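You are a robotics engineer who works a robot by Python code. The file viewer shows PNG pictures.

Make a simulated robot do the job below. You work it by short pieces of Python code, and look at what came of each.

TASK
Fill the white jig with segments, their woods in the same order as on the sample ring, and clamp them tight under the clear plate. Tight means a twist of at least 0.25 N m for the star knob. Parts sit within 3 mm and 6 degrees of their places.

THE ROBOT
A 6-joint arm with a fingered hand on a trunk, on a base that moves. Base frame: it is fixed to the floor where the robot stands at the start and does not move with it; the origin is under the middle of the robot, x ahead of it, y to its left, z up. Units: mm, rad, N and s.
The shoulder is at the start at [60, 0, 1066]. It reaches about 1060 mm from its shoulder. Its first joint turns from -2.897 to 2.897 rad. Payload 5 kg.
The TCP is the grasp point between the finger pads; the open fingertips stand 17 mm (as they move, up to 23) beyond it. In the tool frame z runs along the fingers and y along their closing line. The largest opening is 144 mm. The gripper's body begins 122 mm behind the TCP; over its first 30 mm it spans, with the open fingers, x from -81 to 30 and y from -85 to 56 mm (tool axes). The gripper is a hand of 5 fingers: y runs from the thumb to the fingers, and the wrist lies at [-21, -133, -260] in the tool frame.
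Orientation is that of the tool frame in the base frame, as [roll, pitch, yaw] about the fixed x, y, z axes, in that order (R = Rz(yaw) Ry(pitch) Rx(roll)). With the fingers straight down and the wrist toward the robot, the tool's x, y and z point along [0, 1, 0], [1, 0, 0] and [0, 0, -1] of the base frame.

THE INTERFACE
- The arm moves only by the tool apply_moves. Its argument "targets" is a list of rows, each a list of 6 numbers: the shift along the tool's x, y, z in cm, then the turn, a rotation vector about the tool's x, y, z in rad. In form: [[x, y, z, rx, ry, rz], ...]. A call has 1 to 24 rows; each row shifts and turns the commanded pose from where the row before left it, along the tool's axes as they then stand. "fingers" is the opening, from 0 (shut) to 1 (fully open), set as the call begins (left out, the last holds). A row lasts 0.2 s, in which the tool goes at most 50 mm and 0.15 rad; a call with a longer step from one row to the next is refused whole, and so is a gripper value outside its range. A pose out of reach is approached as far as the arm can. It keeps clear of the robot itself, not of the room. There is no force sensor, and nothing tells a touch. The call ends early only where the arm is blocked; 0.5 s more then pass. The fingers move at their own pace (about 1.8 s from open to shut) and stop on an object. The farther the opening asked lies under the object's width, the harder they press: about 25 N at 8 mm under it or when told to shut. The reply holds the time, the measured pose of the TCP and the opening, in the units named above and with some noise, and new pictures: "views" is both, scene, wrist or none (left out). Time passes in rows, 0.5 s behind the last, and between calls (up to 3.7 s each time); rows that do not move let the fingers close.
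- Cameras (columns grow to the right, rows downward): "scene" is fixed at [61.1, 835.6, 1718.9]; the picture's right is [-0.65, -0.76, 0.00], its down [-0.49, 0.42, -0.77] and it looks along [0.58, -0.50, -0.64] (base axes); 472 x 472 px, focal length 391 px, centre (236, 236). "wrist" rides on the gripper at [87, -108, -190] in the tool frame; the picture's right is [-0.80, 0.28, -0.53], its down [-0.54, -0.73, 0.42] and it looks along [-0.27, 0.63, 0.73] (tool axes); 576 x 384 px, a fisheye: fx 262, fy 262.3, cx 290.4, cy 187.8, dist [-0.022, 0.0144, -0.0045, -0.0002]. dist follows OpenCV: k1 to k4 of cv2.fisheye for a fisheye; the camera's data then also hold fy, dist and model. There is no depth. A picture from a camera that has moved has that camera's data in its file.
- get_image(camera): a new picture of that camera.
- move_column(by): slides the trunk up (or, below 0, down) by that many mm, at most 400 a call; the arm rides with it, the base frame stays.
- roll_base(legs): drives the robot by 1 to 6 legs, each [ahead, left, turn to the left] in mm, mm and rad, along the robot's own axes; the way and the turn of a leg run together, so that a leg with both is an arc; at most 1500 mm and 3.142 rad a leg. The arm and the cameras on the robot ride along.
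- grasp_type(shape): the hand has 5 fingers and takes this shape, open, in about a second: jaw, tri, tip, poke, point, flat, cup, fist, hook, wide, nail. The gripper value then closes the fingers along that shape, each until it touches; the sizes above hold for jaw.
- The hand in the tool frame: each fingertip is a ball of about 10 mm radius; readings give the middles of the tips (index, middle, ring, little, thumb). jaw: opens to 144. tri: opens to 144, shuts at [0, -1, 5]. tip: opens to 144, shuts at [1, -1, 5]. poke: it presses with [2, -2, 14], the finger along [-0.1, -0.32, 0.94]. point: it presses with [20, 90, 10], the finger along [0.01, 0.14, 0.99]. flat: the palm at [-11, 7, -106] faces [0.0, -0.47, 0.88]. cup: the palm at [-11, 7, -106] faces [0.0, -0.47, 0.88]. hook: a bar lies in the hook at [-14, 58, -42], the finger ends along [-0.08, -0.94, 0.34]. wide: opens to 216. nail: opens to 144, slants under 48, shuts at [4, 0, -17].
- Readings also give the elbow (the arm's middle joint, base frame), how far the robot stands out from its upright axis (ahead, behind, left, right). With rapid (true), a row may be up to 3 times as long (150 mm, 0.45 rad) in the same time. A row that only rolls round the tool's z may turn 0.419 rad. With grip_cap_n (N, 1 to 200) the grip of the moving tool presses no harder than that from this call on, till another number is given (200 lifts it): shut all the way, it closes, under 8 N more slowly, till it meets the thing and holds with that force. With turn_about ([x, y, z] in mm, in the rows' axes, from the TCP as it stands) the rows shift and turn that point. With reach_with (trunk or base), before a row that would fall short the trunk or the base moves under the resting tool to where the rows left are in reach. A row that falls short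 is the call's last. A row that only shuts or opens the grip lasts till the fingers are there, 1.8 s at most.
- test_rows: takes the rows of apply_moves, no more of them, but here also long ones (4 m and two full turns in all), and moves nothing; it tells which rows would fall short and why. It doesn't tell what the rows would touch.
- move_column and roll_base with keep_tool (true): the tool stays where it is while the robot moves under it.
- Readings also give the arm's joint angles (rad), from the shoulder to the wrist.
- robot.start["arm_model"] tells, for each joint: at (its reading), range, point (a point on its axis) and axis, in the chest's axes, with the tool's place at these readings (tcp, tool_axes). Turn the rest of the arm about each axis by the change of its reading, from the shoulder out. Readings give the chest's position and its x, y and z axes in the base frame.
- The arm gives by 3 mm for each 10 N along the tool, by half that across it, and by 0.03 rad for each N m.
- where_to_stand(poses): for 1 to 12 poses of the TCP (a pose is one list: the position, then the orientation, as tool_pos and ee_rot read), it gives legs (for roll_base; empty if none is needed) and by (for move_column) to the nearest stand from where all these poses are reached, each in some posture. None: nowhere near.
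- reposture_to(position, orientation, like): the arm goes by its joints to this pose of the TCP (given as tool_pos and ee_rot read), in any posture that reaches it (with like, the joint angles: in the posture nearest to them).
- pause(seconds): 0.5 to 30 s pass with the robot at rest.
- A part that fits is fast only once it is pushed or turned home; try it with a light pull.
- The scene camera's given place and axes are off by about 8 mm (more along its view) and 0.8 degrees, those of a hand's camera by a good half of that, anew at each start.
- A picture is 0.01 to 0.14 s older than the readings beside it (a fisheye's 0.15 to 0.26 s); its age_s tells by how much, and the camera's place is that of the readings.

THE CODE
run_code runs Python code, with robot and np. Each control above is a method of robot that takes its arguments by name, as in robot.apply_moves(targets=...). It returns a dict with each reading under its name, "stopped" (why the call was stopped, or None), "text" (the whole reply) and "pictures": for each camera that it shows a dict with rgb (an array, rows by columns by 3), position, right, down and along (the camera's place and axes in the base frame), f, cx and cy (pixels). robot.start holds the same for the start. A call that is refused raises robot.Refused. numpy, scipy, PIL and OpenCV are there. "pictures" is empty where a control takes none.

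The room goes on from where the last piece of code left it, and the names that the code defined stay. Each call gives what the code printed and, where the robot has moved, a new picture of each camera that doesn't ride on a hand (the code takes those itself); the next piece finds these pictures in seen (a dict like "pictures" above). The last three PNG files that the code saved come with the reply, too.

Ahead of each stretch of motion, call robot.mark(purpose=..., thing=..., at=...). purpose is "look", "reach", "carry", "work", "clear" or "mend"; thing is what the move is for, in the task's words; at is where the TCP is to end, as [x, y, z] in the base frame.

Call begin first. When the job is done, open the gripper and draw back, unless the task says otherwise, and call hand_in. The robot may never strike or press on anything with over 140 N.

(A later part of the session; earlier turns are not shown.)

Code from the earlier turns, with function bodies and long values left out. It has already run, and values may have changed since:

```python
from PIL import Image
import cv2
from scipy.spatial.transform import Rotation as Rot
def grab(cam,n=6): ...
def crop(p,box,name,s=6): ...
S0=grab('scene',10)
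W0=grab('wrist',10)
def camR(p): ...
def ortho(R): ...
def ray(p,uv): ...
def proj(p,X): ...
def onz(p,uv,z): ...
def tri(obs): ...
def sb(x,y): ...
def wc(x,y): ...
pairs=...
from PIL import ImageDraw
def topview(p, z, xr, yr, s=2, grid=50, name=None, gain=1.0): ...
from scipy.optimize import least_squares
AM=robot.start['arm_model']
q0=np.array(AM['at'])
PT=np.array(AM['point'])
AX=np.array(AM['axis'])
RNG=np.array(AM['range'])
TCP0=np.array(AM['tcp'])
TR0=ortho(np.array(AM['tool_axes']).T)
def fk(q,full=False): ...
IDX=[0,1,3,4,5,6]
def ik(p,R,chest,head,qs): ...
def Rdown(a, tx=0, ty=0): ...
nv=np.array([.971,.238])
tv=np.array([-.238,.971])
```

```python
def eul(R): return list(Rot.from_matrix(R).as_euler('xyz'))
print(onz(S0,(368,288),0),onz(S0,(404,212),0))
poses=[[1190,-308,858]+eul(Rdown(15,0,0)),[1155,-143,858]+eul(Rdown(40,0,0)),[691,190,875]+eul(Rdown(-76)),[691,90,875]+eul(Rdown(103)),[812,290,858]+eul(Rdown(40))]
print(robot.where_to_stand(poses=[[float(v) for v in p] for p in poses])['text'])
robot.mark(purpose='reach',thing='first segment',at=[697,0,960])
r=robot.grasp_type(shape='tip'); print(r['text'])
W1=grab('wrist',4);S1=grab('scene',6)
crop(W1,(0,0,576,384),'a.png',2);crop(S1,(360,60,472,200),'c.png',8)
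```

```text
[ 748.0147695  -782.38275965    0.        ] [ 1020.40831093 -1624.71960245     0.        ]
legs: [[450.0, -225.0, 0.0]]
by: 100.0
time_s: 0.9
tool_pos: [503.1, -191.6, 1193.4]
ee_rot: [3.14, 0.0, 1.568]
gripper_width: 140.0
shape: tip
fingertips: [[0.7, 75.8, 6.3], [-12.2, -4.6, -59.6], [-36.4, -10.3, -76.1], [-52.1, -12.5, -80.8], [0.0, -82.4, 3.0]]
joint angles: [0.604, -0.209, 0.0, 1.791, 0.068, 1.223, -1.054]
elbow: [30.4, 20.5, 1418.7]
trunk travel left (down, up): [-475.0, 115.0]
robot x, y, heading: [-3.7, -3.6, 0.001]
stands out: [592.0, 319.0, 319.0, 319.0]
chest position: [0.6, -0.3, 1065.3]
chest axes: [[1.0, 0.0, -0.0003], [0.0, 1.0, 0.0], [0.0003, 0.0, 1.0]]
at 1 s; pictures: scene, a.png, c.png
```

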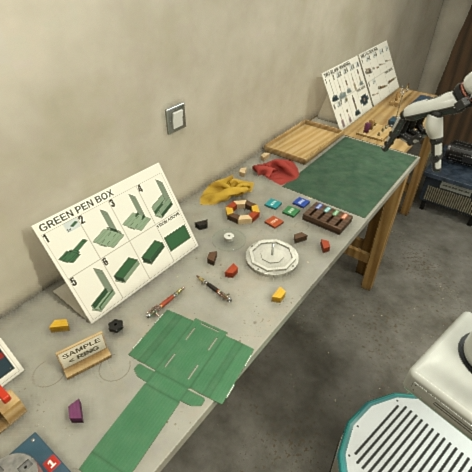

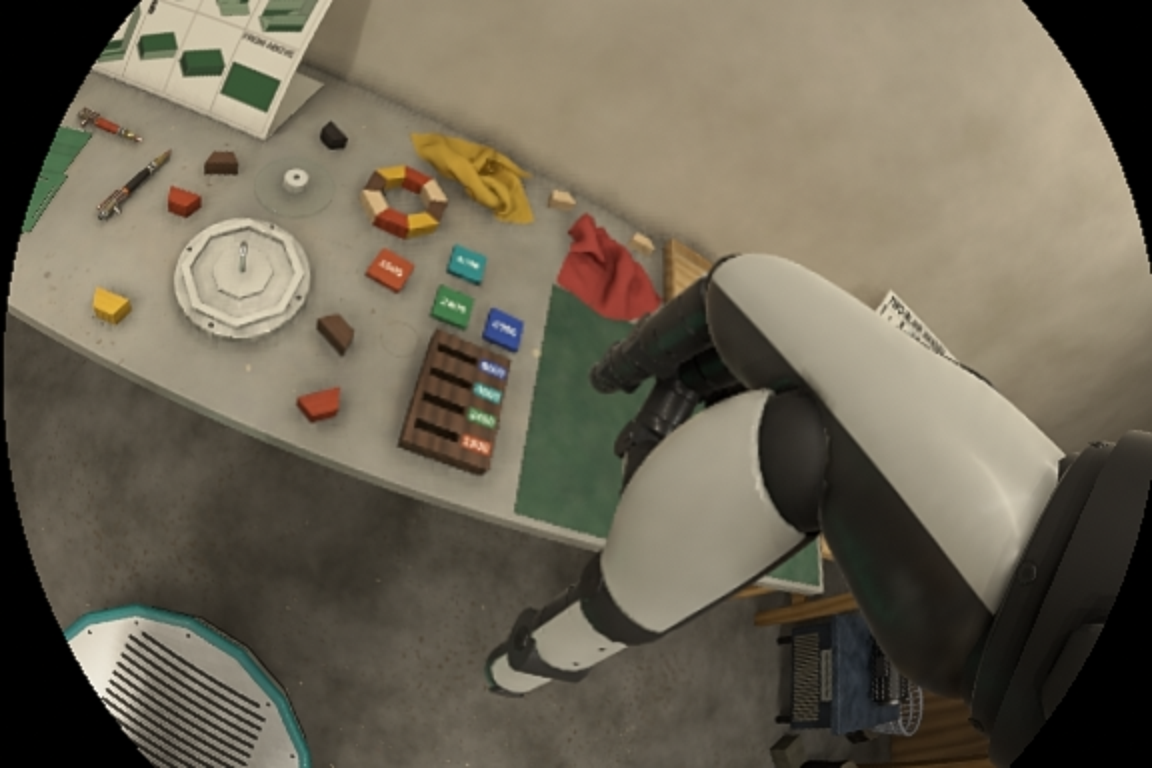

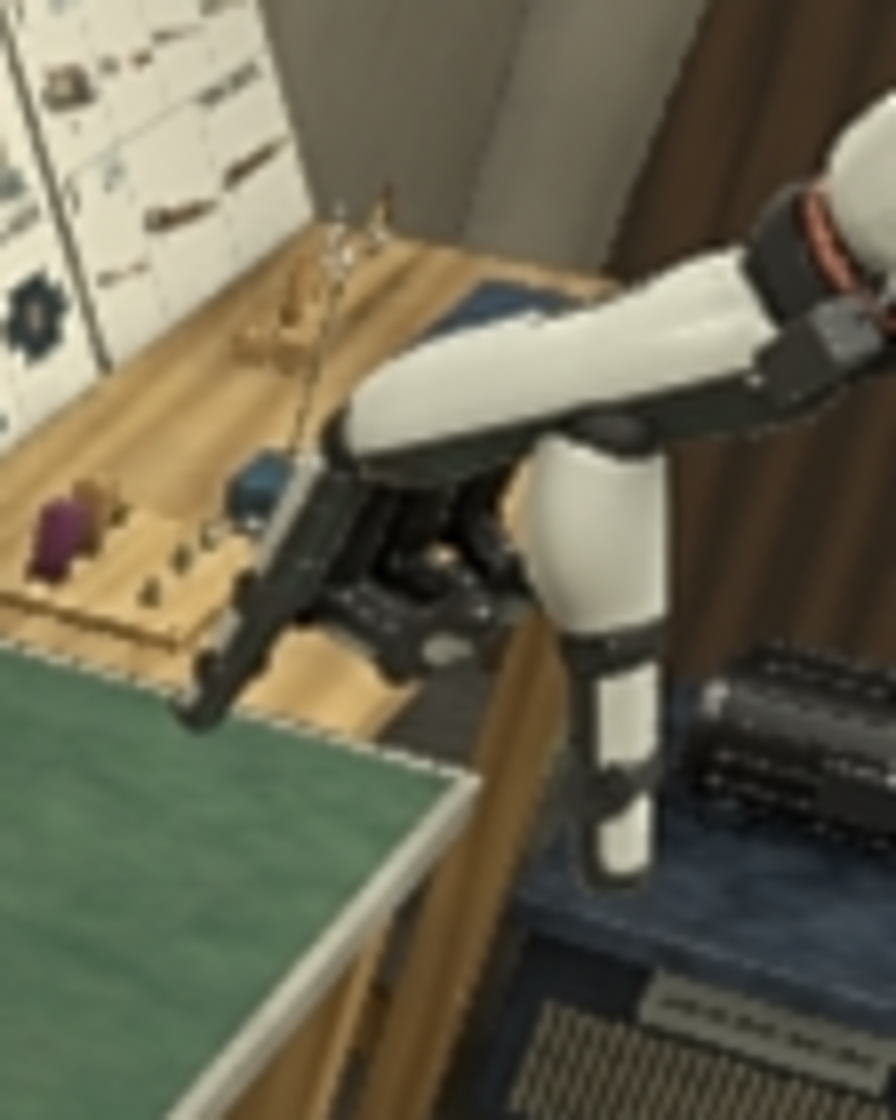

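```python
for b in [(270,-245),(290,-280),(320,-260),(350,-250)]:
  for cz in (1065,1000):
    ch=np.r_[b,cz]
    print(b,cz,'n',round(np.dot(b,nv)))
    for nm,p,R in [('c2',[1193,-308,858],Rdown(15)),('c2t',[1193,-308,858],Rdown(15,-8,0)),('c2u',[1193,-308,858],Rdown(15,8,0)),('c1',[1155,-143,858],Rdown(40)),('b1',[812,290,858],Rdown(45))]:
        q,e=ik(p,R,ch,0,[0,1,0,1,0,0.5,0]);print('  ',nm,q.round(2),round(e,1))
print(Rdown(0,10,0)[:,2],Rdown(0,0,10)[:,2])
crop(S1,(300,150,472,472),'c.png',4)
```

```text
(270, -245) 1065 n 204
   c2 [ 0.16  1.17  0.    0.62  0.12  0.91 -0.84] 0.0
   c2t [ 0.18  1.03  0.    0.93  0.47  0.62 -1.04] 0.0
   c2u [ 0.14  1.38  0.    0.21 -0.13  1.24 -0.8 ] 10.8
   c1 [ 0.    1.09  0.    0.76  0.28  0.99 -1.23] 0.0
   b1 [-0.81  0.61  0.    1.6  -0.14  0.33 -0.01] 0.0
(270, -245) 1000 n 204
   c2 [ 0.16  1.14  0.    0.52  0.03  1.06 -0.83] 0.0
   c2t [ 0.18  0.96  0.    0.89  0.35  0.73 -0.96] 0.0
   c2u [ 0.14  1.3   0.    0.21 -0.16  1.31 -0.8 ] 15.5
   c1 [ 0.    1.05  0.    0.68  0.19  1.11 -1.2 ] 0.0
   b1 [-0.81  0.52  0.    1.57 -0.16  0.47 -0.06] 0.0
(290, -280) 1065 n 215
   c2 [ 0.11  1.03  0.    0.86  0.17  0.77 -0.8 ] 0.0
   c2t [ 0.13  0.93  0.    1.1   0.54  0.53 -1.04] 0.0
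   c2u [ 0.1   1.25  0.    0.43 -0.11  1.16 -0.75] 0.0
   c1 [-0.05  1.    0.    0.92  0.32  0.89 -1.2 ] 0.0
   b1 [-0.88  0.64  0.    1.55 -0.27  0.36  0.15] 0.0
(290, -280) 1000 n 215
   c2 [ 0.11  0.98  0.    0.8   0.08  0.91 -0.78] 0.0
   c2t [ 0.13  0.86  0.    1.06  0.39  0.63 -0.94] 0.0
   c2u [ 0.1   1.29  0.    0.21 -0.21  1.38 -0.78] 2.1
   c1 [-0.05  0.95  0.    0.86  0.23  1.01 -1.16] 0.0
   b1 [-0.88  0.56  0.    1.51 -0.26  0.5   0.07] 0.0
(320, -260) 1065 n 249
   c2 [ 0.15  0.93  0.    1.06  0.26  0.7  -0.88] 0.0
   c2t [ 0.17  0.85  0.    1.25  0.67  0.49 -1.19] 0.0
   c2u [ 0.13  1.05  0.    0.79 -0.01  0.98 -0.77] 0.0
   c1 [-0.02  0.89  0.    1.12  0.41  0.81 -1.29] 0.0
   b1 [-0.9   0.56  0.    1.69 -0.33  0.3   0.26] 0.0
(320, -260) 1000 n 249
   c2 [ 0.15  0.86  0.    1.01  0.16  0.82 -0.84] 0.0
   c2t [ 0.17  0.77  0.    1.21  0.5   0.59 -1.05] 0.0
   c2u [ 0.13  1.01  0.    0.7  -0.08  1.13 -0.78] 0.0
   c1 [-0.02  0.82  0.    1.07  0.31  0.93 -1.23] 0.0
   b1 [-0.9   0.47  0.    1.65 -0.29  0.45  0.14] 0.0
(350, -250) 1065 n 280
   c2 [ 0.17  0.83  0.    1.22  0.34  0.63 -0.96] 0.0
   c2t [ 0.19  0.77  0.    1.38  0.8   0.46 -1.33] 0.0
   c2u [ 0.15  0.93  0.    1.01  0.06  0.88 -0.8 ] 0.0
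   c1 [-0.01  0.8   0.    1.29  0.49  0.76 -1.36] 0.0
   b1 [-0.93  0.5   0.    1.79 -0.45  0.27  0.42] 0.0
(350, -250) 1000 n 280
   c2 [ 0.17  0.76  0.    1.17  0.23  0.75 -0.9 ] 0.0
   c2t [ 0.19  0.69  0.    1.35  0.6   0.56 -1.15] 0.0
   c2u [ 0.15  0.88  0.    0.94 -0.02  1.02 -0.8 ] 0.0
   c1 [-0.01  0.72  0.    1.24  0.37  0.87 -1.28] 0.0
   b1 [-0.93  0.4   0.    1.75 -0.35  0.41  0.24] 0.0
[-0.17364818  0.         -0.98480775] [ 0.          0.17364818 -0.98480775]
at 1 s; pictures: c.png
```

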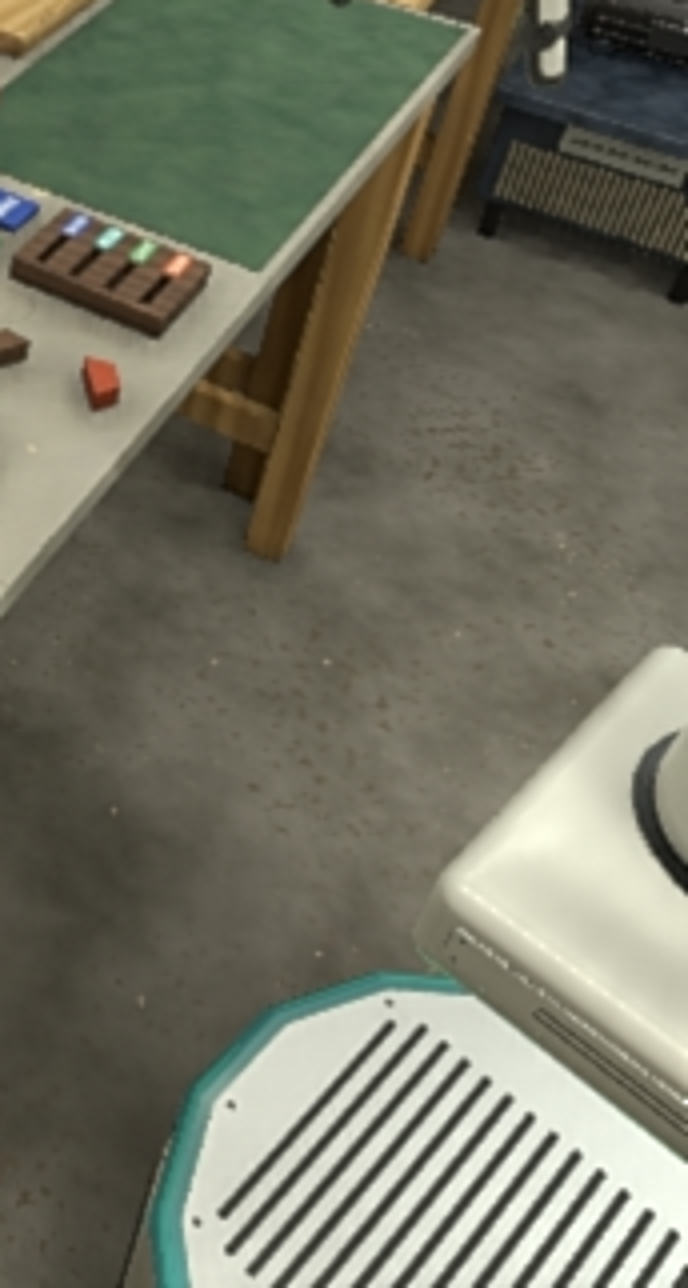

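```python
from scipy.spatial.transform import Slerp
def Rof(r): return Rot.from_euler('xyz',r['ee_rot']).as_matrix()
CMD={'p':np.array([503.2,-191.55,1193.2]),'R':Rdown(0)}
LAST={'r':r}
def mkrows(poses,p=None,R=None):
    p=CMD['p'] if p is None else p; R=CMD['R'] if R is None else R
    rows=[]
    for pn,Rn in poses:
        rows.append([float(v) for v in np.r_[R.T@(pn-p)/10,Rot.from_matrix(R.T@Rn).as_rotvec()]]); p,R=pn,Rn
    return rows
def plan(wps,v=42,w=0.135,blend=25,ease=True,p=None,R=None):
    # wps: list of (p,R); rounded corners, eased ends
    P=[CMD['p'] if p is None else p]+[np.array(a,float) for a,_ in wps]; Rs=[CMD['R'] if R is None else R]+[b for _,b in wps]
    dense=[];dR=[]
    for i in range(len(P)-1):
        rv=Rot.from_matrix(Rs[i].T@Rs[i+1]).as_rotvec()
        c=max(np.linalg.norm(P[i+1]-P[i])/v,np.linalg.norm(rv)/w); n=max(2,int(c*20))
        for k in range(n):
            dense.append(P[i]+(P[i+1]-P[i])*k/n); dR.append(Rs[i]@Rot.from_rotvec(rv*k/n).as_matrix())
    dense.append(P[-1]);dR.append(Rs[-1]);dense=np.array(dense);N=len(dense)-1
    h=int(blend/v*20)
    if len(P)>2 and h>0:
        sm=dense.copy()
        for k in range(N+1):
            hh=min(h,k,N-k); sm[k]=dense[k-hh:k+hh+1].mean(0)
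        dense=sm
    c=N/20
    if ease and c>1.5:
        n=int(np.ceil(c+0.9)); wt=np.ones(n); wt[0]=.6; wt[-1]=.5
    else:
        n=max(1,int(np.ceil(c-1e-6))); wt=np.ones(n)
    s=np.cumsum(wt)/wt.sum()*N
    return [(dense[int(round(k))],dR[int(round(k))]) for k in s]
def show(r):
    d=np.array(r['tool_pos'])-CMD['p']; dr=Rot.from_matrix(Rof(r)@CMD['R'].T).as_rotvec()
    print('t',r['time_s'],'pos',r['tool_pos'],'err',d.round(1),dr.round(3),'w',r['gripper_width'],'q',r['joint angles'],'stopped',r['stopped'])
    print('   tips',r['fingertips'][0],r['fingertips'][4])
def run(poses,**kw):
    for i in range(0,len(poses),24):
        ch=poses[i:i+24]
        r=robot.apply_moves(targets=mkrows(ch),**kw); CMD['p'],CMD['R']=ch[-1][0].copy(),ch[-1][1].copy(); LAST['r']=r
        show(r)
        if r['stopped']: print(r['text']); break
    return r
def go(wps,v=42,w=0.135,blend=25,**kw): return run(plan(wps,v,w,blend),**kw)
def chk(poses):
    r=LAST['r']; ch=np.array(r['chest position']); hd=np.arctan2(r['chest axes'][0][1],r['chest axes'][0][0]); q=np.array(r['joint angles']); mx=0;me=0;m6=9
    for p,R in poses:
        q2,e=ik(p,R,ch,hd,q); mx=max(mx,np.abs(q2-q).max()); me=max(me,e); q=q2; m6=min(m6,abs(q[5]))
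    print('rows',len(poses),'max dq',round(mx,2),'max err',round(me,1),'min|q5|',round(m6,2),'end q',q.round(2))
V={}
def snap(name,n=4):
    p=grab('wrist',n); p['r']=LAST['r']; p['cmd']=(CMD['p'].copy(),CMD['R'].copy()); V[name]=p; return p
W0['r']=robot.start; W0['cmd']=(CMD['p'].copy(),CMD['R'].copy()); V['w0']=W0
robot.mark(purpose='reach',thing='brown segment',at=[697,0,856])
ps=plan([([650,-30,985],Rdown(-8))]); chk(ps)
r=run(ps,fingers=0.29); print(r['text'])
p=snap('w1');S1=grab('scene',8)
crop(p,(0,0,576,384),'a.png',2);crop(S1,(260,110,400,280),'c.png',7)
```

```text
rows 9 max dq 0.16 max err 0.0 min|q5| 0.48 end q [ 0.07  0.11  0.    1.97 -0.22  0.48  0.03]
t 3.9 pos [649.1, -31.9, 986.9] err [-0.9 -1.9  1.9] [0.004 0.002 0.001] w 40.9 q [0.079, 0.108, 0.0, 1.969, -0.208, 0.489, 0.003] stopped None
   tips [0.5, 30.8, 5.9] [-0.2, -32.0, 4.1]
time_s: 3.9
tool_pos: [649.1, -31.9, 986.9]
ee_rot: [-3.139, -0.004, 1.432]
gripper_width: 40.9
shape: tip
fingertips: [[0.5, 30.8, 5.9], [-12.2, -5.8, -66.7], [-35.0, -10.2, -77.8], [-52.3, -11.0, -88.4], [-0.2, -32.0, 4.1]]
joint angles: [0.079, 0.108, 0.0, 1.969, -0.208, 0.489, 0.003]
elbow: [137.6, -6.3, 1412.6]
joints allow a turn about the tool's z of: [0.0, 0.0]
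trunk travel left (down, up): [-475.0, 115.0]
robot x, y, heading: [-3.7, -3.6, 0.001]
stands out: [717.0, 319.0, 319.0, 319.0]
chest position: [1.2, 0.0, 1065.3]
chest axes: [[1.0, 0.0, -0.0009], [0.0, 1.0, -0.0003], [0.0009, 0.0003, 1.0]]
at 4 s; pictures: scene, a.png, c.png
```

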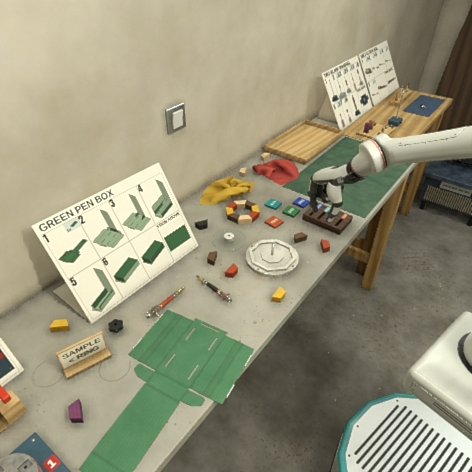

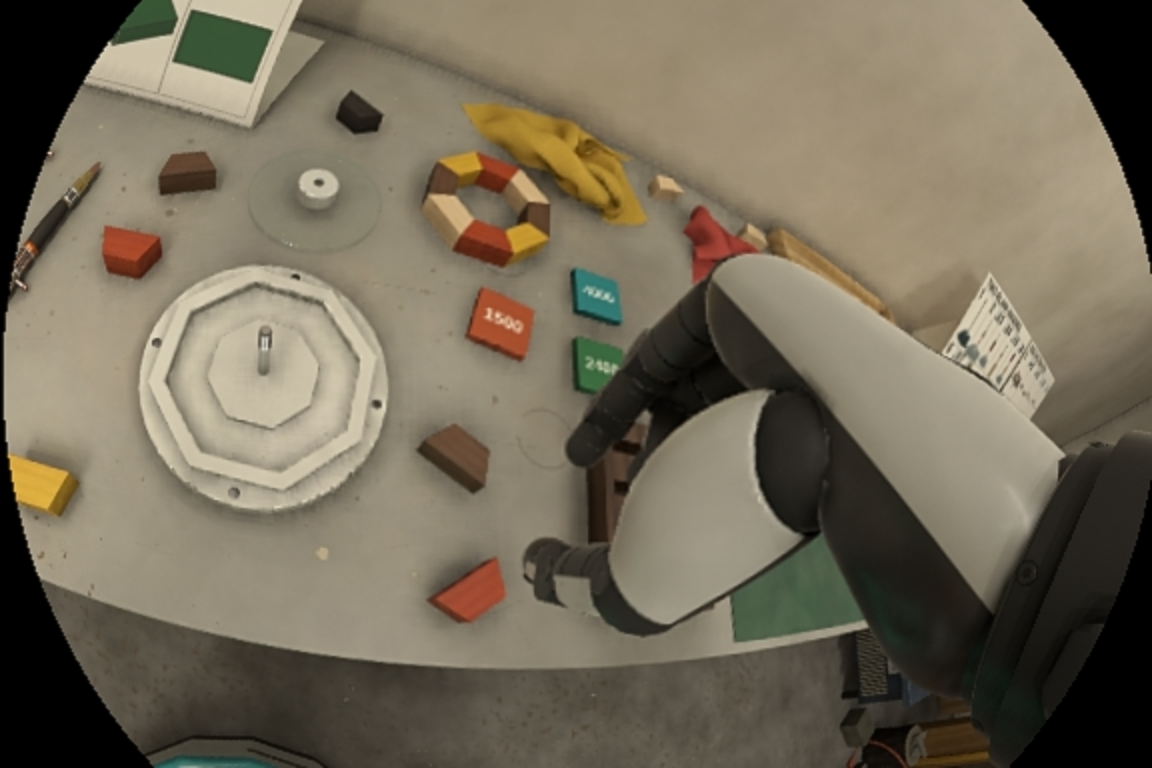

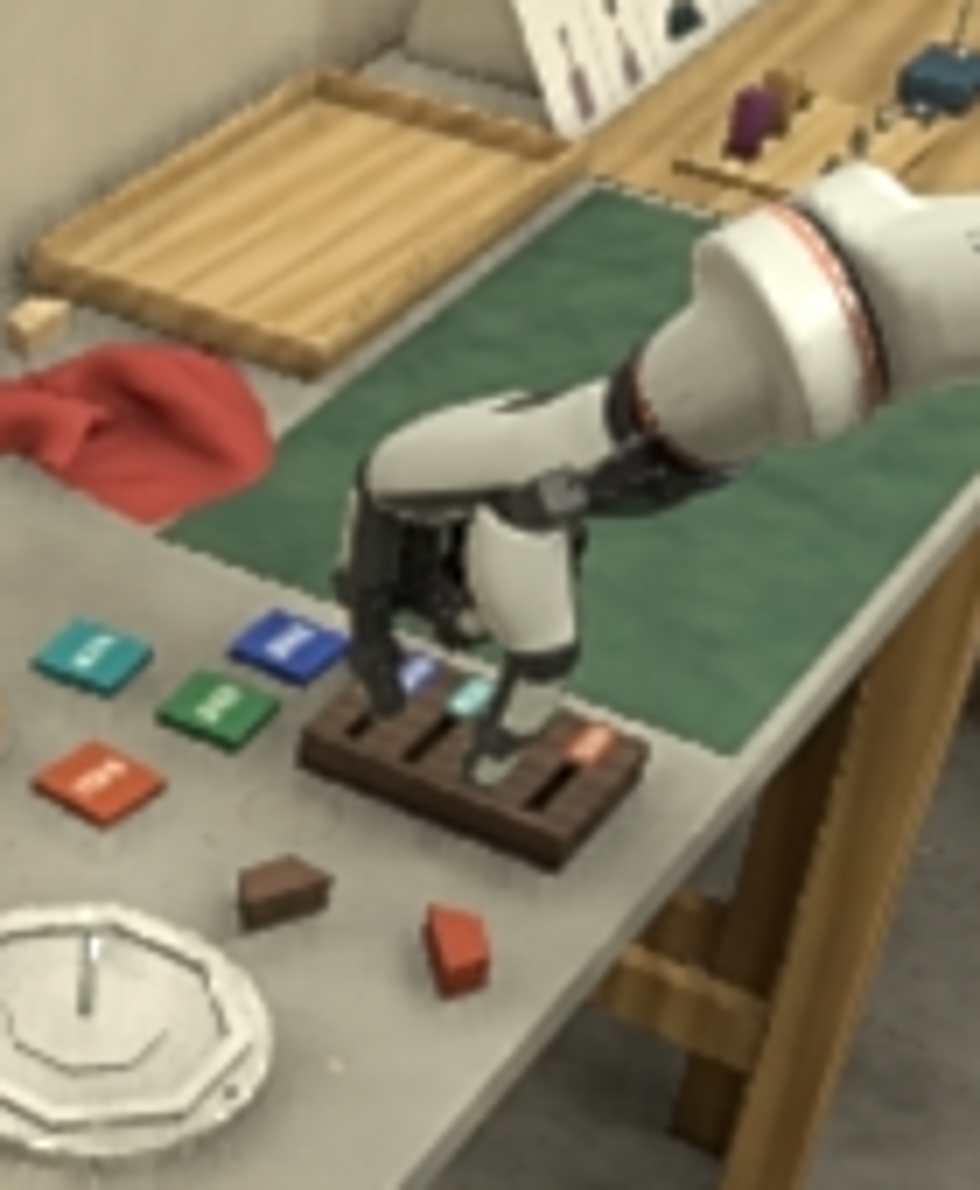

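```python
ps_=[robot.get_image(camera='wrist')['pictures']['wrist'] for i in range(4)]
for p_ in ps_: print(p_['position'],p_['along'],p_['age_s'], np.abs(p_['rgb'].astype(float)-ps_[0]['rgb']).mean())
for nm in V:
    p=V[nm]; R=Rof(p['r']); print(nm,R.T@(p['position']-np.array(p['r']['tool_pos'])), (R.T@camR(p)).T.round(4))
p=V['w1']
crop(p,(60,120,205,265),'a.png',9)
crop(p,(195,190,335,330),'b.png',9)
crop(S1,(240,230,305,285),'c.png',18)
```

```text
[ 555.4   70.4 1177.9] [ 0.5823 -0.3491 -0.7343] 0.237 0.0
[ 555.4   70.4 1177.9] [ 0.5823 -0.3491 -0.7343] 0.237 0.7729808666087963
[ 555.4   70.4 1177.9] [ 0.5823 -0.3491 -0.7343] 0.237 1.537885501060957
[ 555.4   70.4 1177.9] [ 0.5823 -0.3491 -0.7343] 0.237 3.0293330439814814
w0 [  88.4052987  -106.16752421 -190.18101894] [[-0.7946  0.2878 -0.5345]
 [-0.5455 -0.725   0.4205]
 [-0.2665  0.6257  0.733 ]]
w1 [  89.11599722 -107.44614578 -190.36713161] [[-0.7971  0.2821 -0.5338]
 [-0.5411 -0.7263  0.424 ]
 [-0.2681  0.6269  0.7316]]
at 4 s; pictures: a.png, b.png, c.png
```

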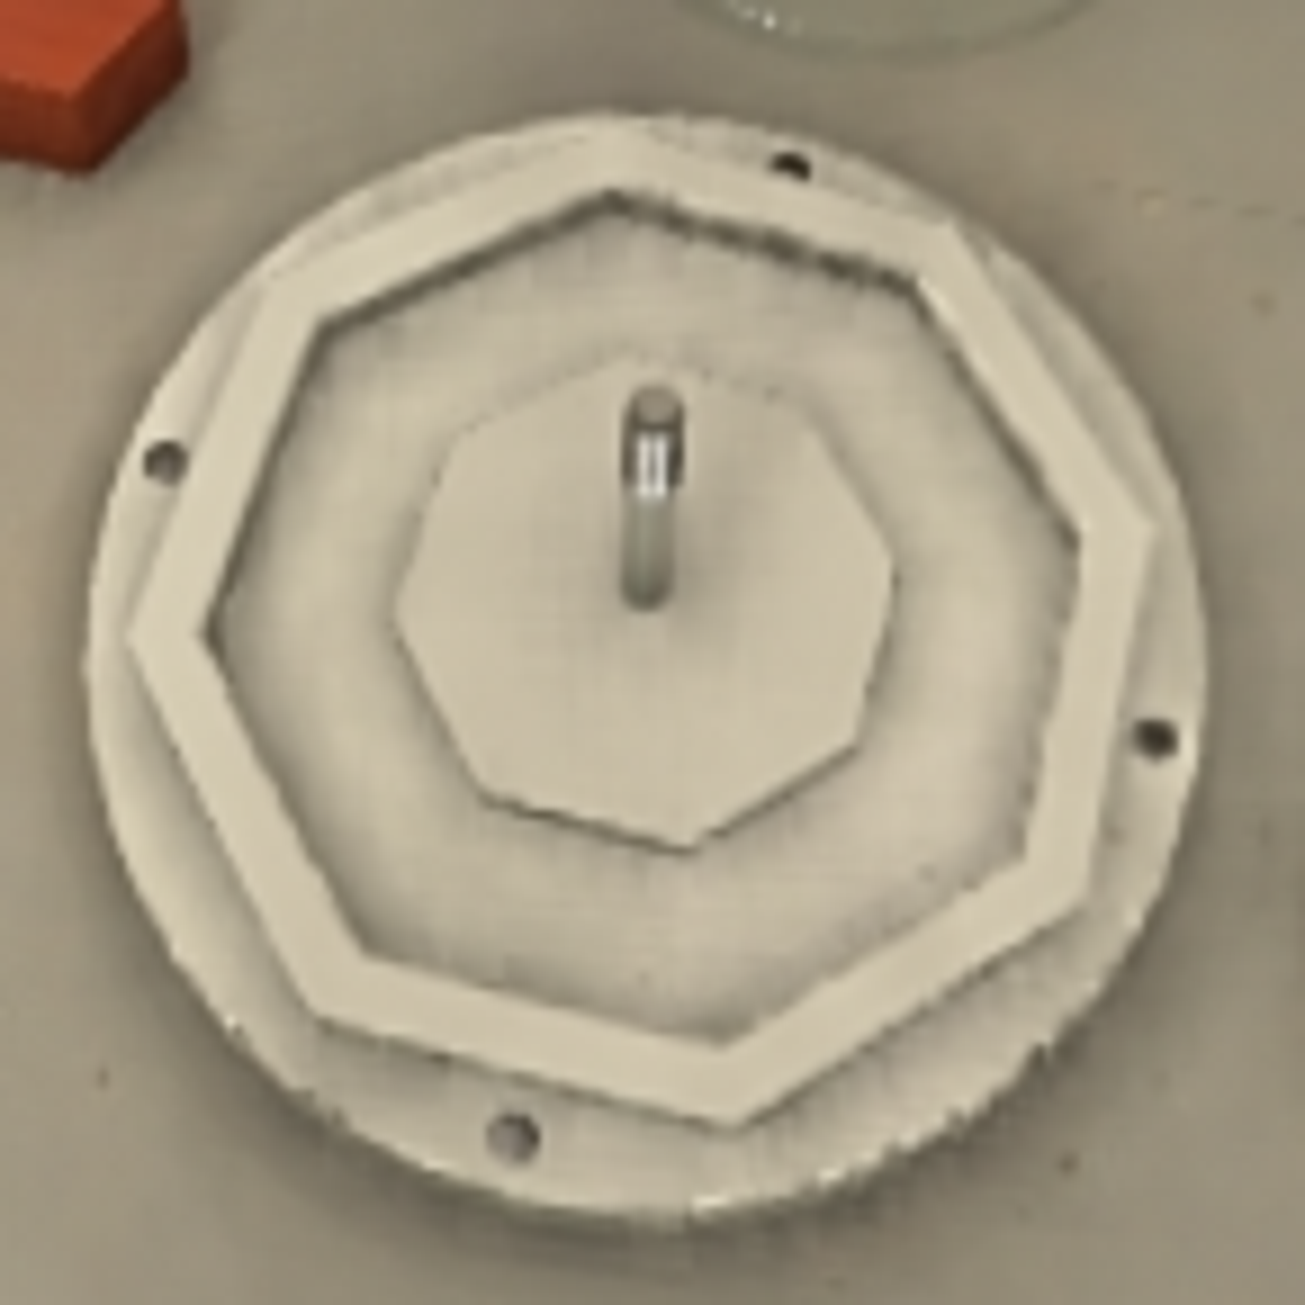

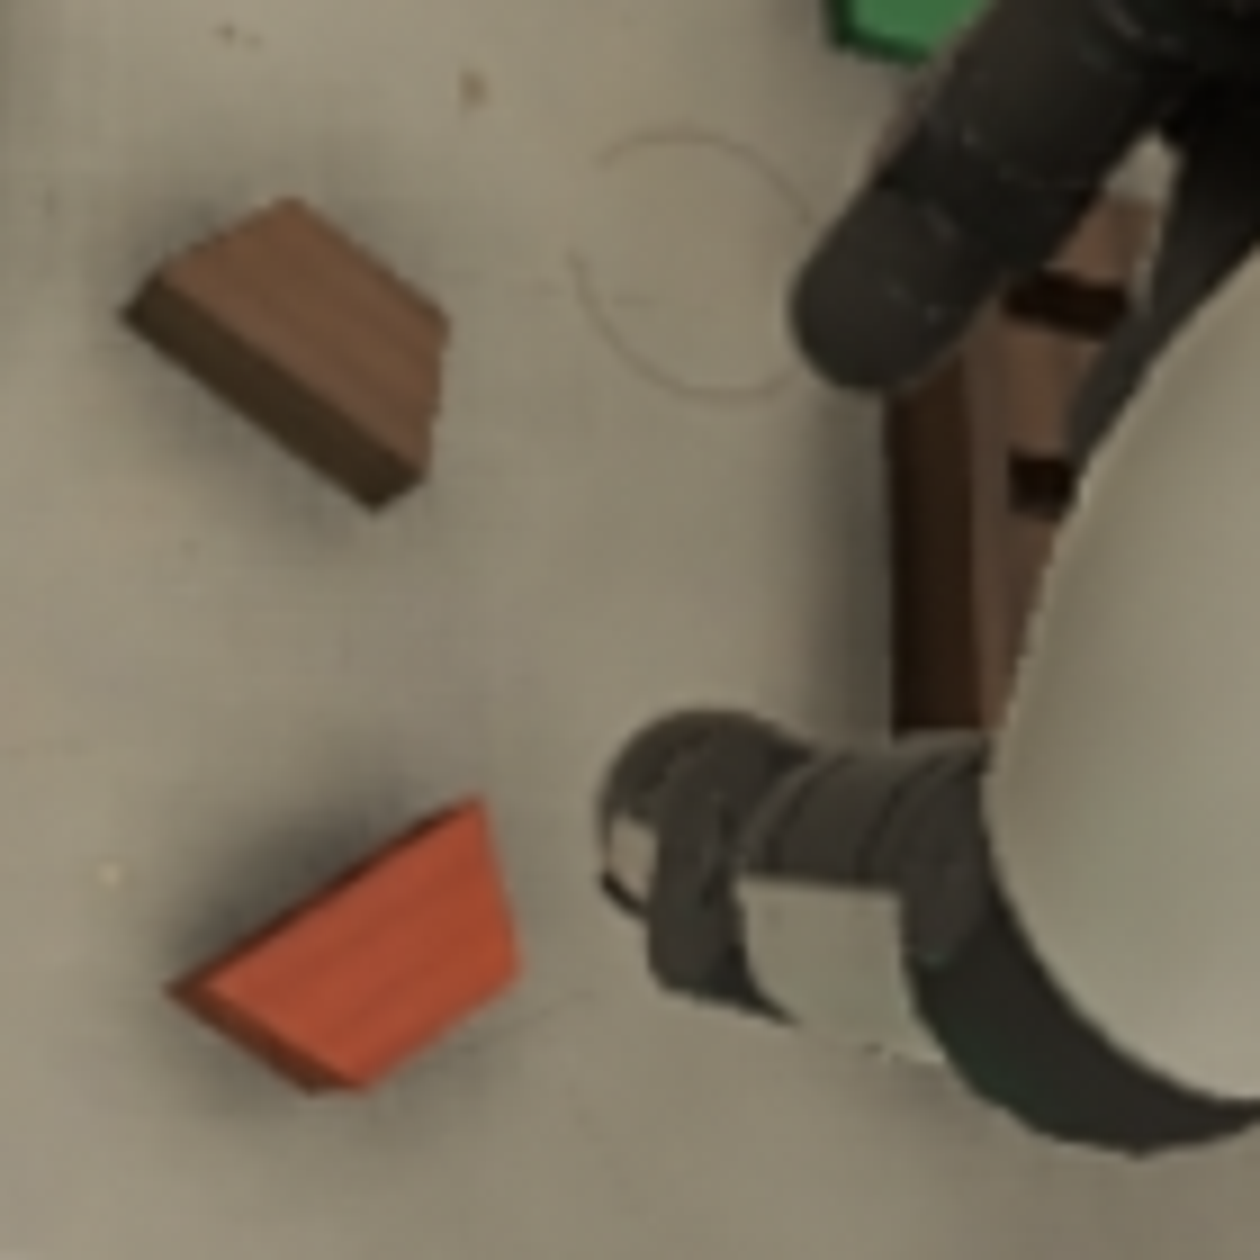

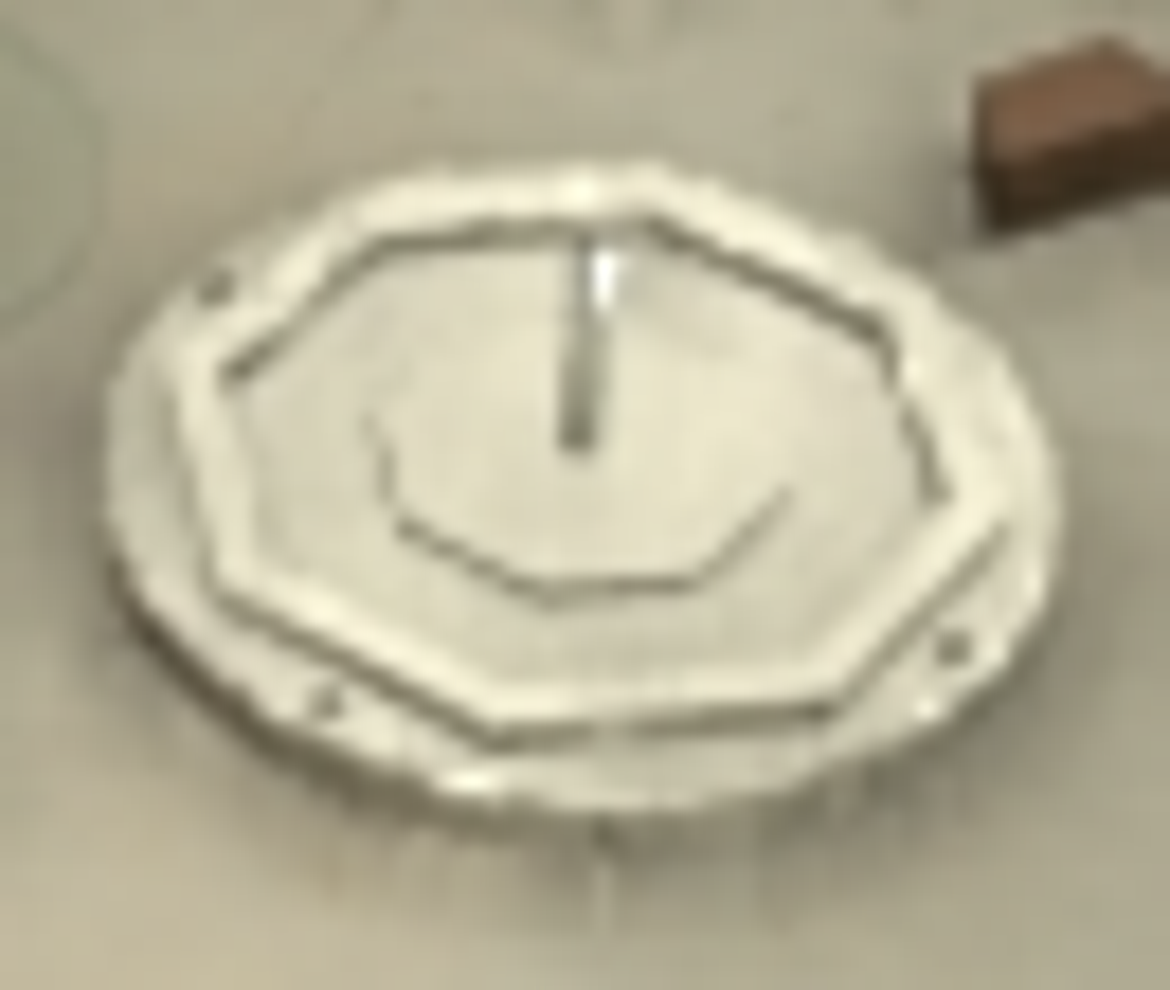

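```python
from scipy.ndimage import map_coordinates, gaussian_filter1d
T8=np.tan(np.pi/8)
G={'zt':840.,'L':24.,'W':20.,'H':20.,'jx':691.,'jy':138.,'ja':13.5,'ri':60.,'ro':69.,'zr':861.,'rh':35.,'zh':858.,'zf':855.,'rhole':78.,'ahole':0.,'zs':908.}
for i in range(6): G['w%d'%i]=0.; G['s%d'%i]=0.
SEG={'brown2':(697,0,168),'red2':(614,-33,53),'yellow1':(560,242,18),'red1':(724,280,17),'brown1':(808,290,225)}
for k,(x,y,a) in SEG.items(): G[k+'x'],G[k+'y'],G[k+'a']=float(x),float(y),float(a)
def cam(p,g=None,name=None):
    g=G if g is None else g; c='w' if p.get('model')=='fisheye' else 's'
    R=ortho(camR(p)); d=np.array([g[c+str(i)] for i in range(6)])
    if name and name+'_0' in g: d=d+np.array([g[name+'_%d'%i] for i in range(6)])
    R2=R@Rot.from_rotvec(d[3:]/1000).as_matrix(); o=dict(p); o['position']=p['position']+R@d[:3]; o['right'],o['down'],o['along']=R2.T
    return o
def segpts(x,y,a,z,g=None):
    g=G if g is None else g; a=np.radians(a); n=np.array([np.cos(a),np.sin(a),0]);t=np.array([-n[1],n[0],0]);c=np.array([x,y,z])
    L=g['L'];W=g['W'];l=L-W*T8
    return np.array([c+n*W/2-t*L,c+n*W/2+t*L,c-n*W/2+t*l,c-n*W/2-t*l])  # ccw from above
def octa(r,z,g=None):
    g=G if g is None else g; an=np.radians(g['ja']-22.5+45*np.arange(8)); R=r/np.cos(np.pi/8)
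    return np.c_[g['jx']+R*np.cos(an),g['jy']+R*np.sin(an),np.full(8,z)]
def holes(g):
    an=np.radians(g['ja']+g['ahole']+90*np.arange(4)); return np.c_[g['jx']+g['rhole']*np.cos(an),g['jy']+g['rhole']*np.sin(an),np.full(4,g['zf'])]
def geom(key,g):
    if key=='ri': return octa(g['ri'],g['zr'],g)
    if key=='ro': return octa(g['ro'],g['zr'],g)
    if key=='rh': return octa(g['rh'],g['zh'],g)
    if key=='rf': return octa(g['ri'],g['zf'],g)
    if key=='hole': return holes(g)
    if key=='stud': return np.array([[g['jx'],g['jy'],g['zs']],[g['jx'],g['jy'],g['zh']]])
    if key.startswith('pt'): return np.array([[g[key+'x'],g[key+'y'],g.get(key+'z',g['zt'])]])
    if key.endswith('_b'): k=key[:-2]; return segpts(g[k+'x'],g[k+'y'],g[k+'a'],g['zt'],g)
    return segpts(g[key+'x'],g[key+'y'],g[key+'a'],g['zt']+g['H'],g)
def C(box,s): return lambda x,y:(box[0]+(x+.5)/s-.5,box[1]+(y+.5)/s-.5)
V['s0']=S0
OBS=[]  # (view,key,index,uv,sigma)
def addp(v,key,pts,conv,sig=.3):
    for i,xy in pts.items(): OBS.append((v,key,i,np.array(conv(*xy)),sig))
c=C((60,120),9)
addp('w1','ri',{0:(917,278),1:(610,187),2:(315,322),3:(196,633),4:(360,955),5:(722,1046),6:(1026,857),7:(1081,537)},c)
addp('w1','ro',{0:(952,225),2:(272,288),3:(128,636),4:(315,1010),5:(735,1120),6:(1087,897),7:(1155,520)},c,.4)
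addp('w1','rh',{3:(395,606),4:(485,793),5:(692,845),6:(858,738),7:(895,565)},c,.4)
addp('w1','hole',{0:(790,168),1:(165,461),2:(514,1137),3:(1155,737)},c)
addp('w1','stud',{0:(655,408),1:(647,587)},c,.5)
c=C((195,190),9)
addp('w1','brown2',{0:(160,270),1:(428,470),2:(450,318),3:(290,196)},c)
addp('w1','brown2_b',{0:(120,315),1:(376,514)},c)
addp('w1','red2',{0:(484,796),1:(200,990),2:(362,1093),3:(522,975)},c)
addp('w1','red2_b',{1:(162,990),2:(312,1095)},c)
c=C((240,230),18)
addp('s0','hole',{0:(215,288),1:(325,703),2:(955,648)},c)
addp('s0','stud',{1:(577,440)},c,.5)
addp('w0','hole',{0:(581,369),1:(375,424),2:(428,612),3:(647,544)},wc)
addp('w0','stud',{0:(511,407),1:(507,475)},wc,.5)
crop(V['w1'],(20,20,340,260),'a.png',5)
crop(V['w0'],(80,100,190,220),'b.png',11)
```

```text
at 4 s; pictures: a.png, b.png
```

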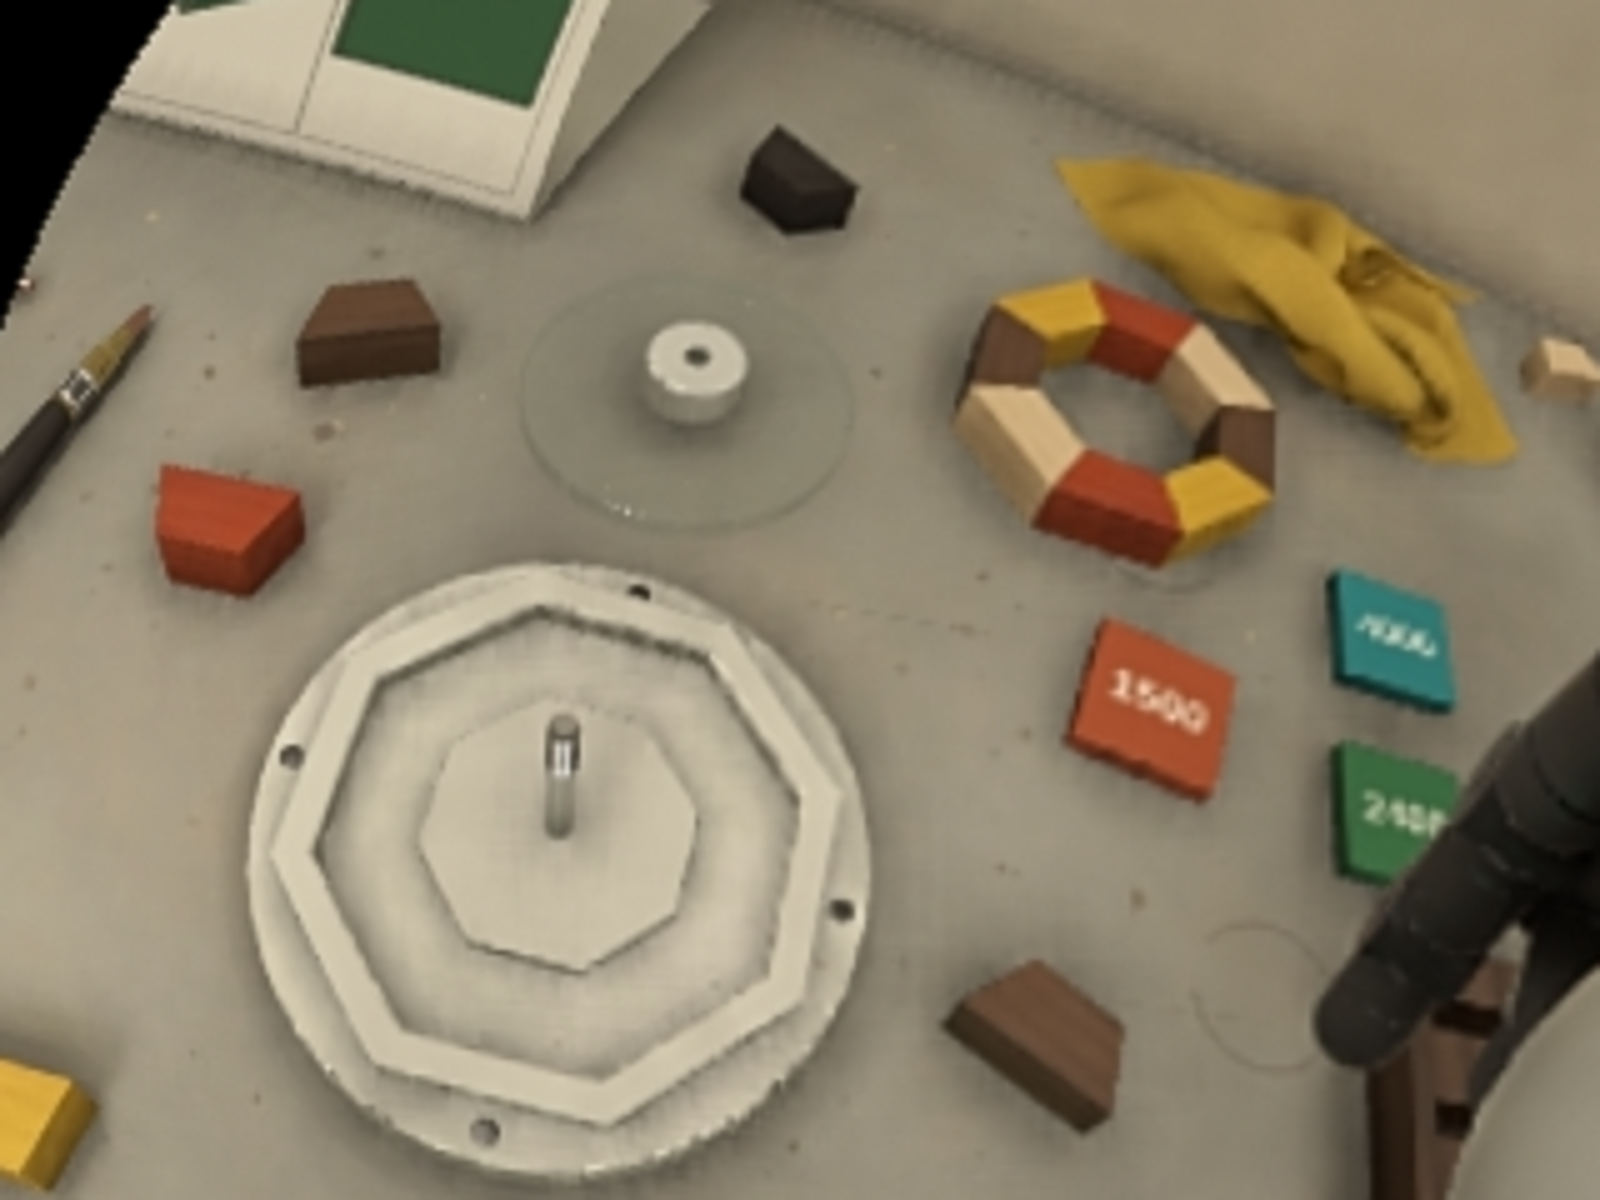

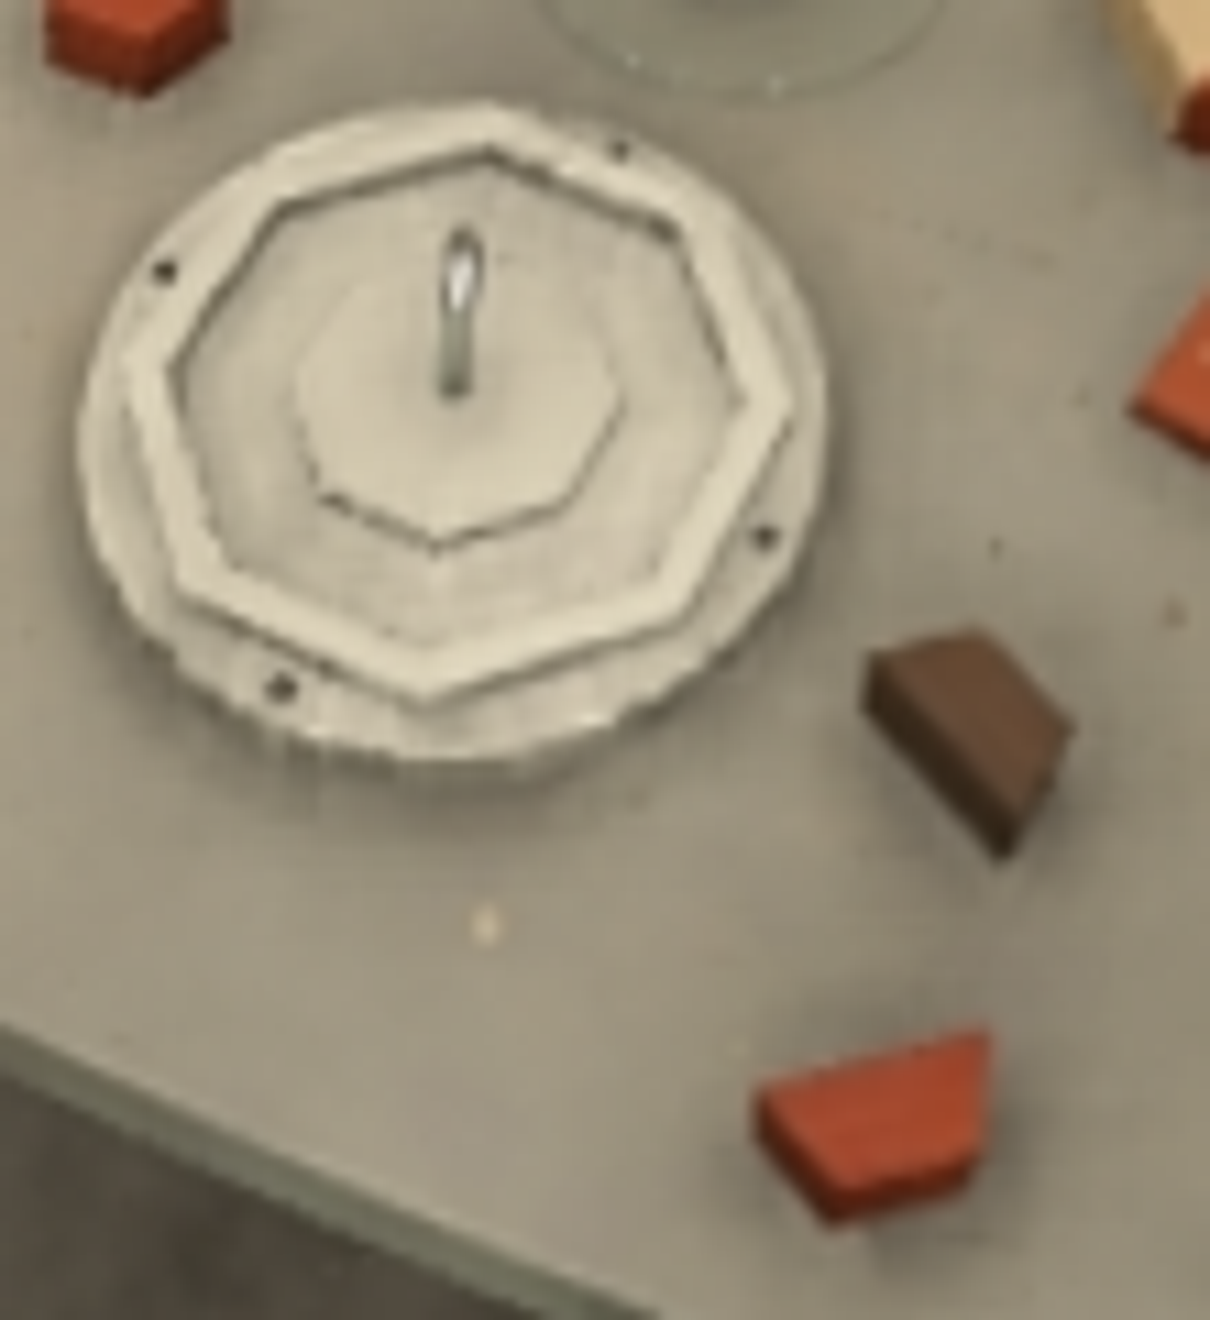

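```python
c0=C((80,100),11); c1=C((20,20),5)
addp('w0','ri',{0:(680,225),1:(487,143),2:(272,206),3:(165,373),4:(220,565),5:(428,648),6:(657,580),7:(740,405)},c0,.4)
addp('w0','rh',{4:(325,490),5:(437,540),6:(567,497),7:(622,400)},c0,.4)
addp('w0','brown2',{0:(873,652),1:(1017,823),2:(1076,728),3:(978,625)},c0,.4)
addp('w0','brown2_b',{0:(860,705),1:(1002,865)},c0,.4)
addp('w0','red2',{0:(995,1027),1:(755,1088),2:(842,1187),3:(985,1152)},c0,.4)
addp('w0','red2_b',{2:(828,1230),3:(968,1195)},c0,.4)
addp('w1','brown1',{0:(298,342),1:(440,322),2:(413,279),3:(326,285)},c1,.4)
addp('w1','brown1_b',{0:(302,387),1:(440,368)},c1,.4)
addp('w1','red1',{0:(301,490),1:(161,464),2:(159,535),3:(242,550)},c1,.4)
addp('w1','red1_b',{0:(306,538),2:(169,580),3:(248,597)},c1,.4)
def addpt(name,obs,free_z=False,sig=.35):
    X,_=tri([(cam(V[v]),uv) for v,uv in obs.items()])
    if len(obs)==1 or not free_z: v=list(obs)[0]; X=onz(cam(V[v]),obs[v],G['zt']) if not free_z else X
    G[name+'x'],G[name+'y']=X[:2]
    if free_z: G[name+'z']=X[2]
    for v,uv in obs.items(): OBS.append((v,name,0,np.array(uv),sig))
addpt('ptA',{'w0':c0(486,925),'w1':(322.5/2-.25,553/2-.25),'s0':sb(826,855)})
addpt('ptB',{'w0':wc(425,262),'w1':c1(325,432),'s0':sb(215,873)})
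addpt('ptC',{'w0':c0(1174,610),'w1':c1(1137,899)})
addpt('ptD',{'w0':wc(333,121),'w1':c1(153,216)})
addpt('ptE',{'w0':wc(466,162),'w1':c1(377,252)})
addpt('ptF',{'w0':wc(809,117),'w1':c1(890,147)})
addpt('ptG',{'w0':wc(1240,682),'s0':sb(843,409)})
addpt('ptHub',{'w0':wc(641,244),'w1':c1(697,356),'s0':sb(274,668)},True)
addpt('ptPen',{'w0':wc(326,178),'w1':c1(150,308),'s0':sb(48,950)},True,.5)
addpt('ptRedT',{'w0':wc(878,473),'w1':c1(1158,702),'s0':sb(590,569)},True,.5)
addpt('ptTeal',{'w0':wc(1070,459),'w1':c1(1396,637),'s0':sb(582,441)},True,.5)
addpt('ptCr',{'w0':wc(1308,293),'w1':(667/2-.25,183.5/2-.25),'s0':sb(371,210)},True,.7)
addpt('ptMat',{'w0':wc(1284,511),'s0':sb(645,324)},True,.5)
EOBS=[] # (view,key,i,j,s,m,n,sigma)
PRI={**{'w%d'%i:(0,3 if i<3 else 5) for i in range(6)},**{'s%d'%i:(0,8 if i<3 else 10) for i in range(6)}}
def resid(g,obs,eobs,extra=None):
    cs={};gs={};out=[]
    def cc(v):
        if v not in cs: cs[v]=cam(V[v],g,v)
        return cs[v]
    def gg(k):
        if k not in gs: gs[k]=geom(k,g)
        return gs[k]
    grp={}
    for v,k,i,uv,s in obs: grp.setdefault(v,[]).append((gg(k)[i],uv,s))
    for v,l in grp.items():
        out.append(((proj(cc(v),np.array([a[0] for a in l]))-np.array([a[1] for a in l]))/np.array([a[2] for a in l])[:,None]).ravel())
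    for v,k,i,j,s,m,n,sg in eobs:
        P=gg(k); X=P[i]+(P[j]-P[i])*s[:,None]; out.append(((proj(cc(v),X)-m)*n).sum(1)/sg)
    if extra: out.append(extra(g))
    return np.concatenate(out)
def solve(keys,obs=None,eobs=None,extra=None,verbose=True,g0=None):
    obs=OBS if obs is None else obs; eobs=EOBS if eobs is None else eobs; g0=G if g0 is None else g0
    pk=[k for k in keys if k in PRI]
    def f(x):
        g=dict(g0);g.update(zip(keys,x))
        return np.r_[resid(g,obs,eobs,extra),[(g[k]-PRI[k][0])/PRI[k][1] for k in pk]]
    s=least_squares(f,[g0[k] for k in keys],loss='soft_l1',f_scale=1.5,diff_step=None,x_scale=1.0,max_nfev=30)
    g0.update(zip(keys,s.x)); sd=np.sqrt(np.abs(np.diag(np.linalg.pinv(s.jac.T@s.jac))))
    if verbose: print('rms',np.sqrt(np.mean(s.fun**2)).round(2),'n',len(s.fun),' '.join('%s=%.1f(%.1f)'%(k,v,e) for k,v,e in zip(keys,s.x,sd) if (not k.startswith('pt') or k.endswith('z')) and '_' not in k))
    return s
keys=[k for k in G if not k.startswith('yellow1')]
solve(keys);
def tipsuv(v):
    p=V[v];r=p['r'];R=Rof(r);X=np.array(r['tool_pos'])+np.array([r['fingertips'][0],r['fingertips'][4]])@R.T
    return proj(cam(p),X),proj(p,X)
c=C((195,190),9);print(tipsuv('w1'),c(868,312),c(705,815))
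```

```text
rms 0.85 n 248 zt=859.1(3.2) L=24.2(0.1) W=23.2(0.2) H=20.4(0.4) jx=691.8(2.6) jy=138.8(2.7) ja=12.3(0.2) ri=60.8(0.3) ro=70.1(0.4) zr=878.2(3.2) rh=34.5(0.3) zh=876.5(3.3) zf=872.4(3.2) rhole=77.3(0.3) ahole=-0.3(0.2) zs=924.3(3.3) w0=0.2(2.8) s0=3.4(6.0) w1=-0.3(2.8) s1=0.2(5.4) w2=-0.7(2.9) s2=9.5(6.3) w3=9.5(2.5) s3=8.4(4.1) w4=1.9(1.8) s4=0.5(4.3) w5=19.0(2.9) s5=-4.7(4.4) brown2x=699.7(2.6) brown2y=0.6(2.7) brown2a=164.3(0.5) red2x=613.6(2.6) red2y=-31.8(2.8) red2a=49.9(0.5) red1x=722.9(2.8) red1y=279.8(2.9) red1a=17.1(0.8) brown1x=811.4(2.7) brown1y=290.7(2.9) brown1a=220.9(1.0) ptHubz=881.4(3.5) ptPenz=866.5(3.6) ptRedTz=866.8(4.0) ptTealz=866.7(4.1) ptCrz=878.8(5.0) ptMatz=858.6(4.9)
(array([[295.29733249, 221.98095692],
       [278.10787693, 279.94281606]]), array([[295.38986916, 219.40481861],
       [277.0785592 , 277.19917499]])) (291.0, 224.22222222222223) (272.8888888888889, 280.1111111111111)
at 4 s; pictures: none, as the robot has not moved
```

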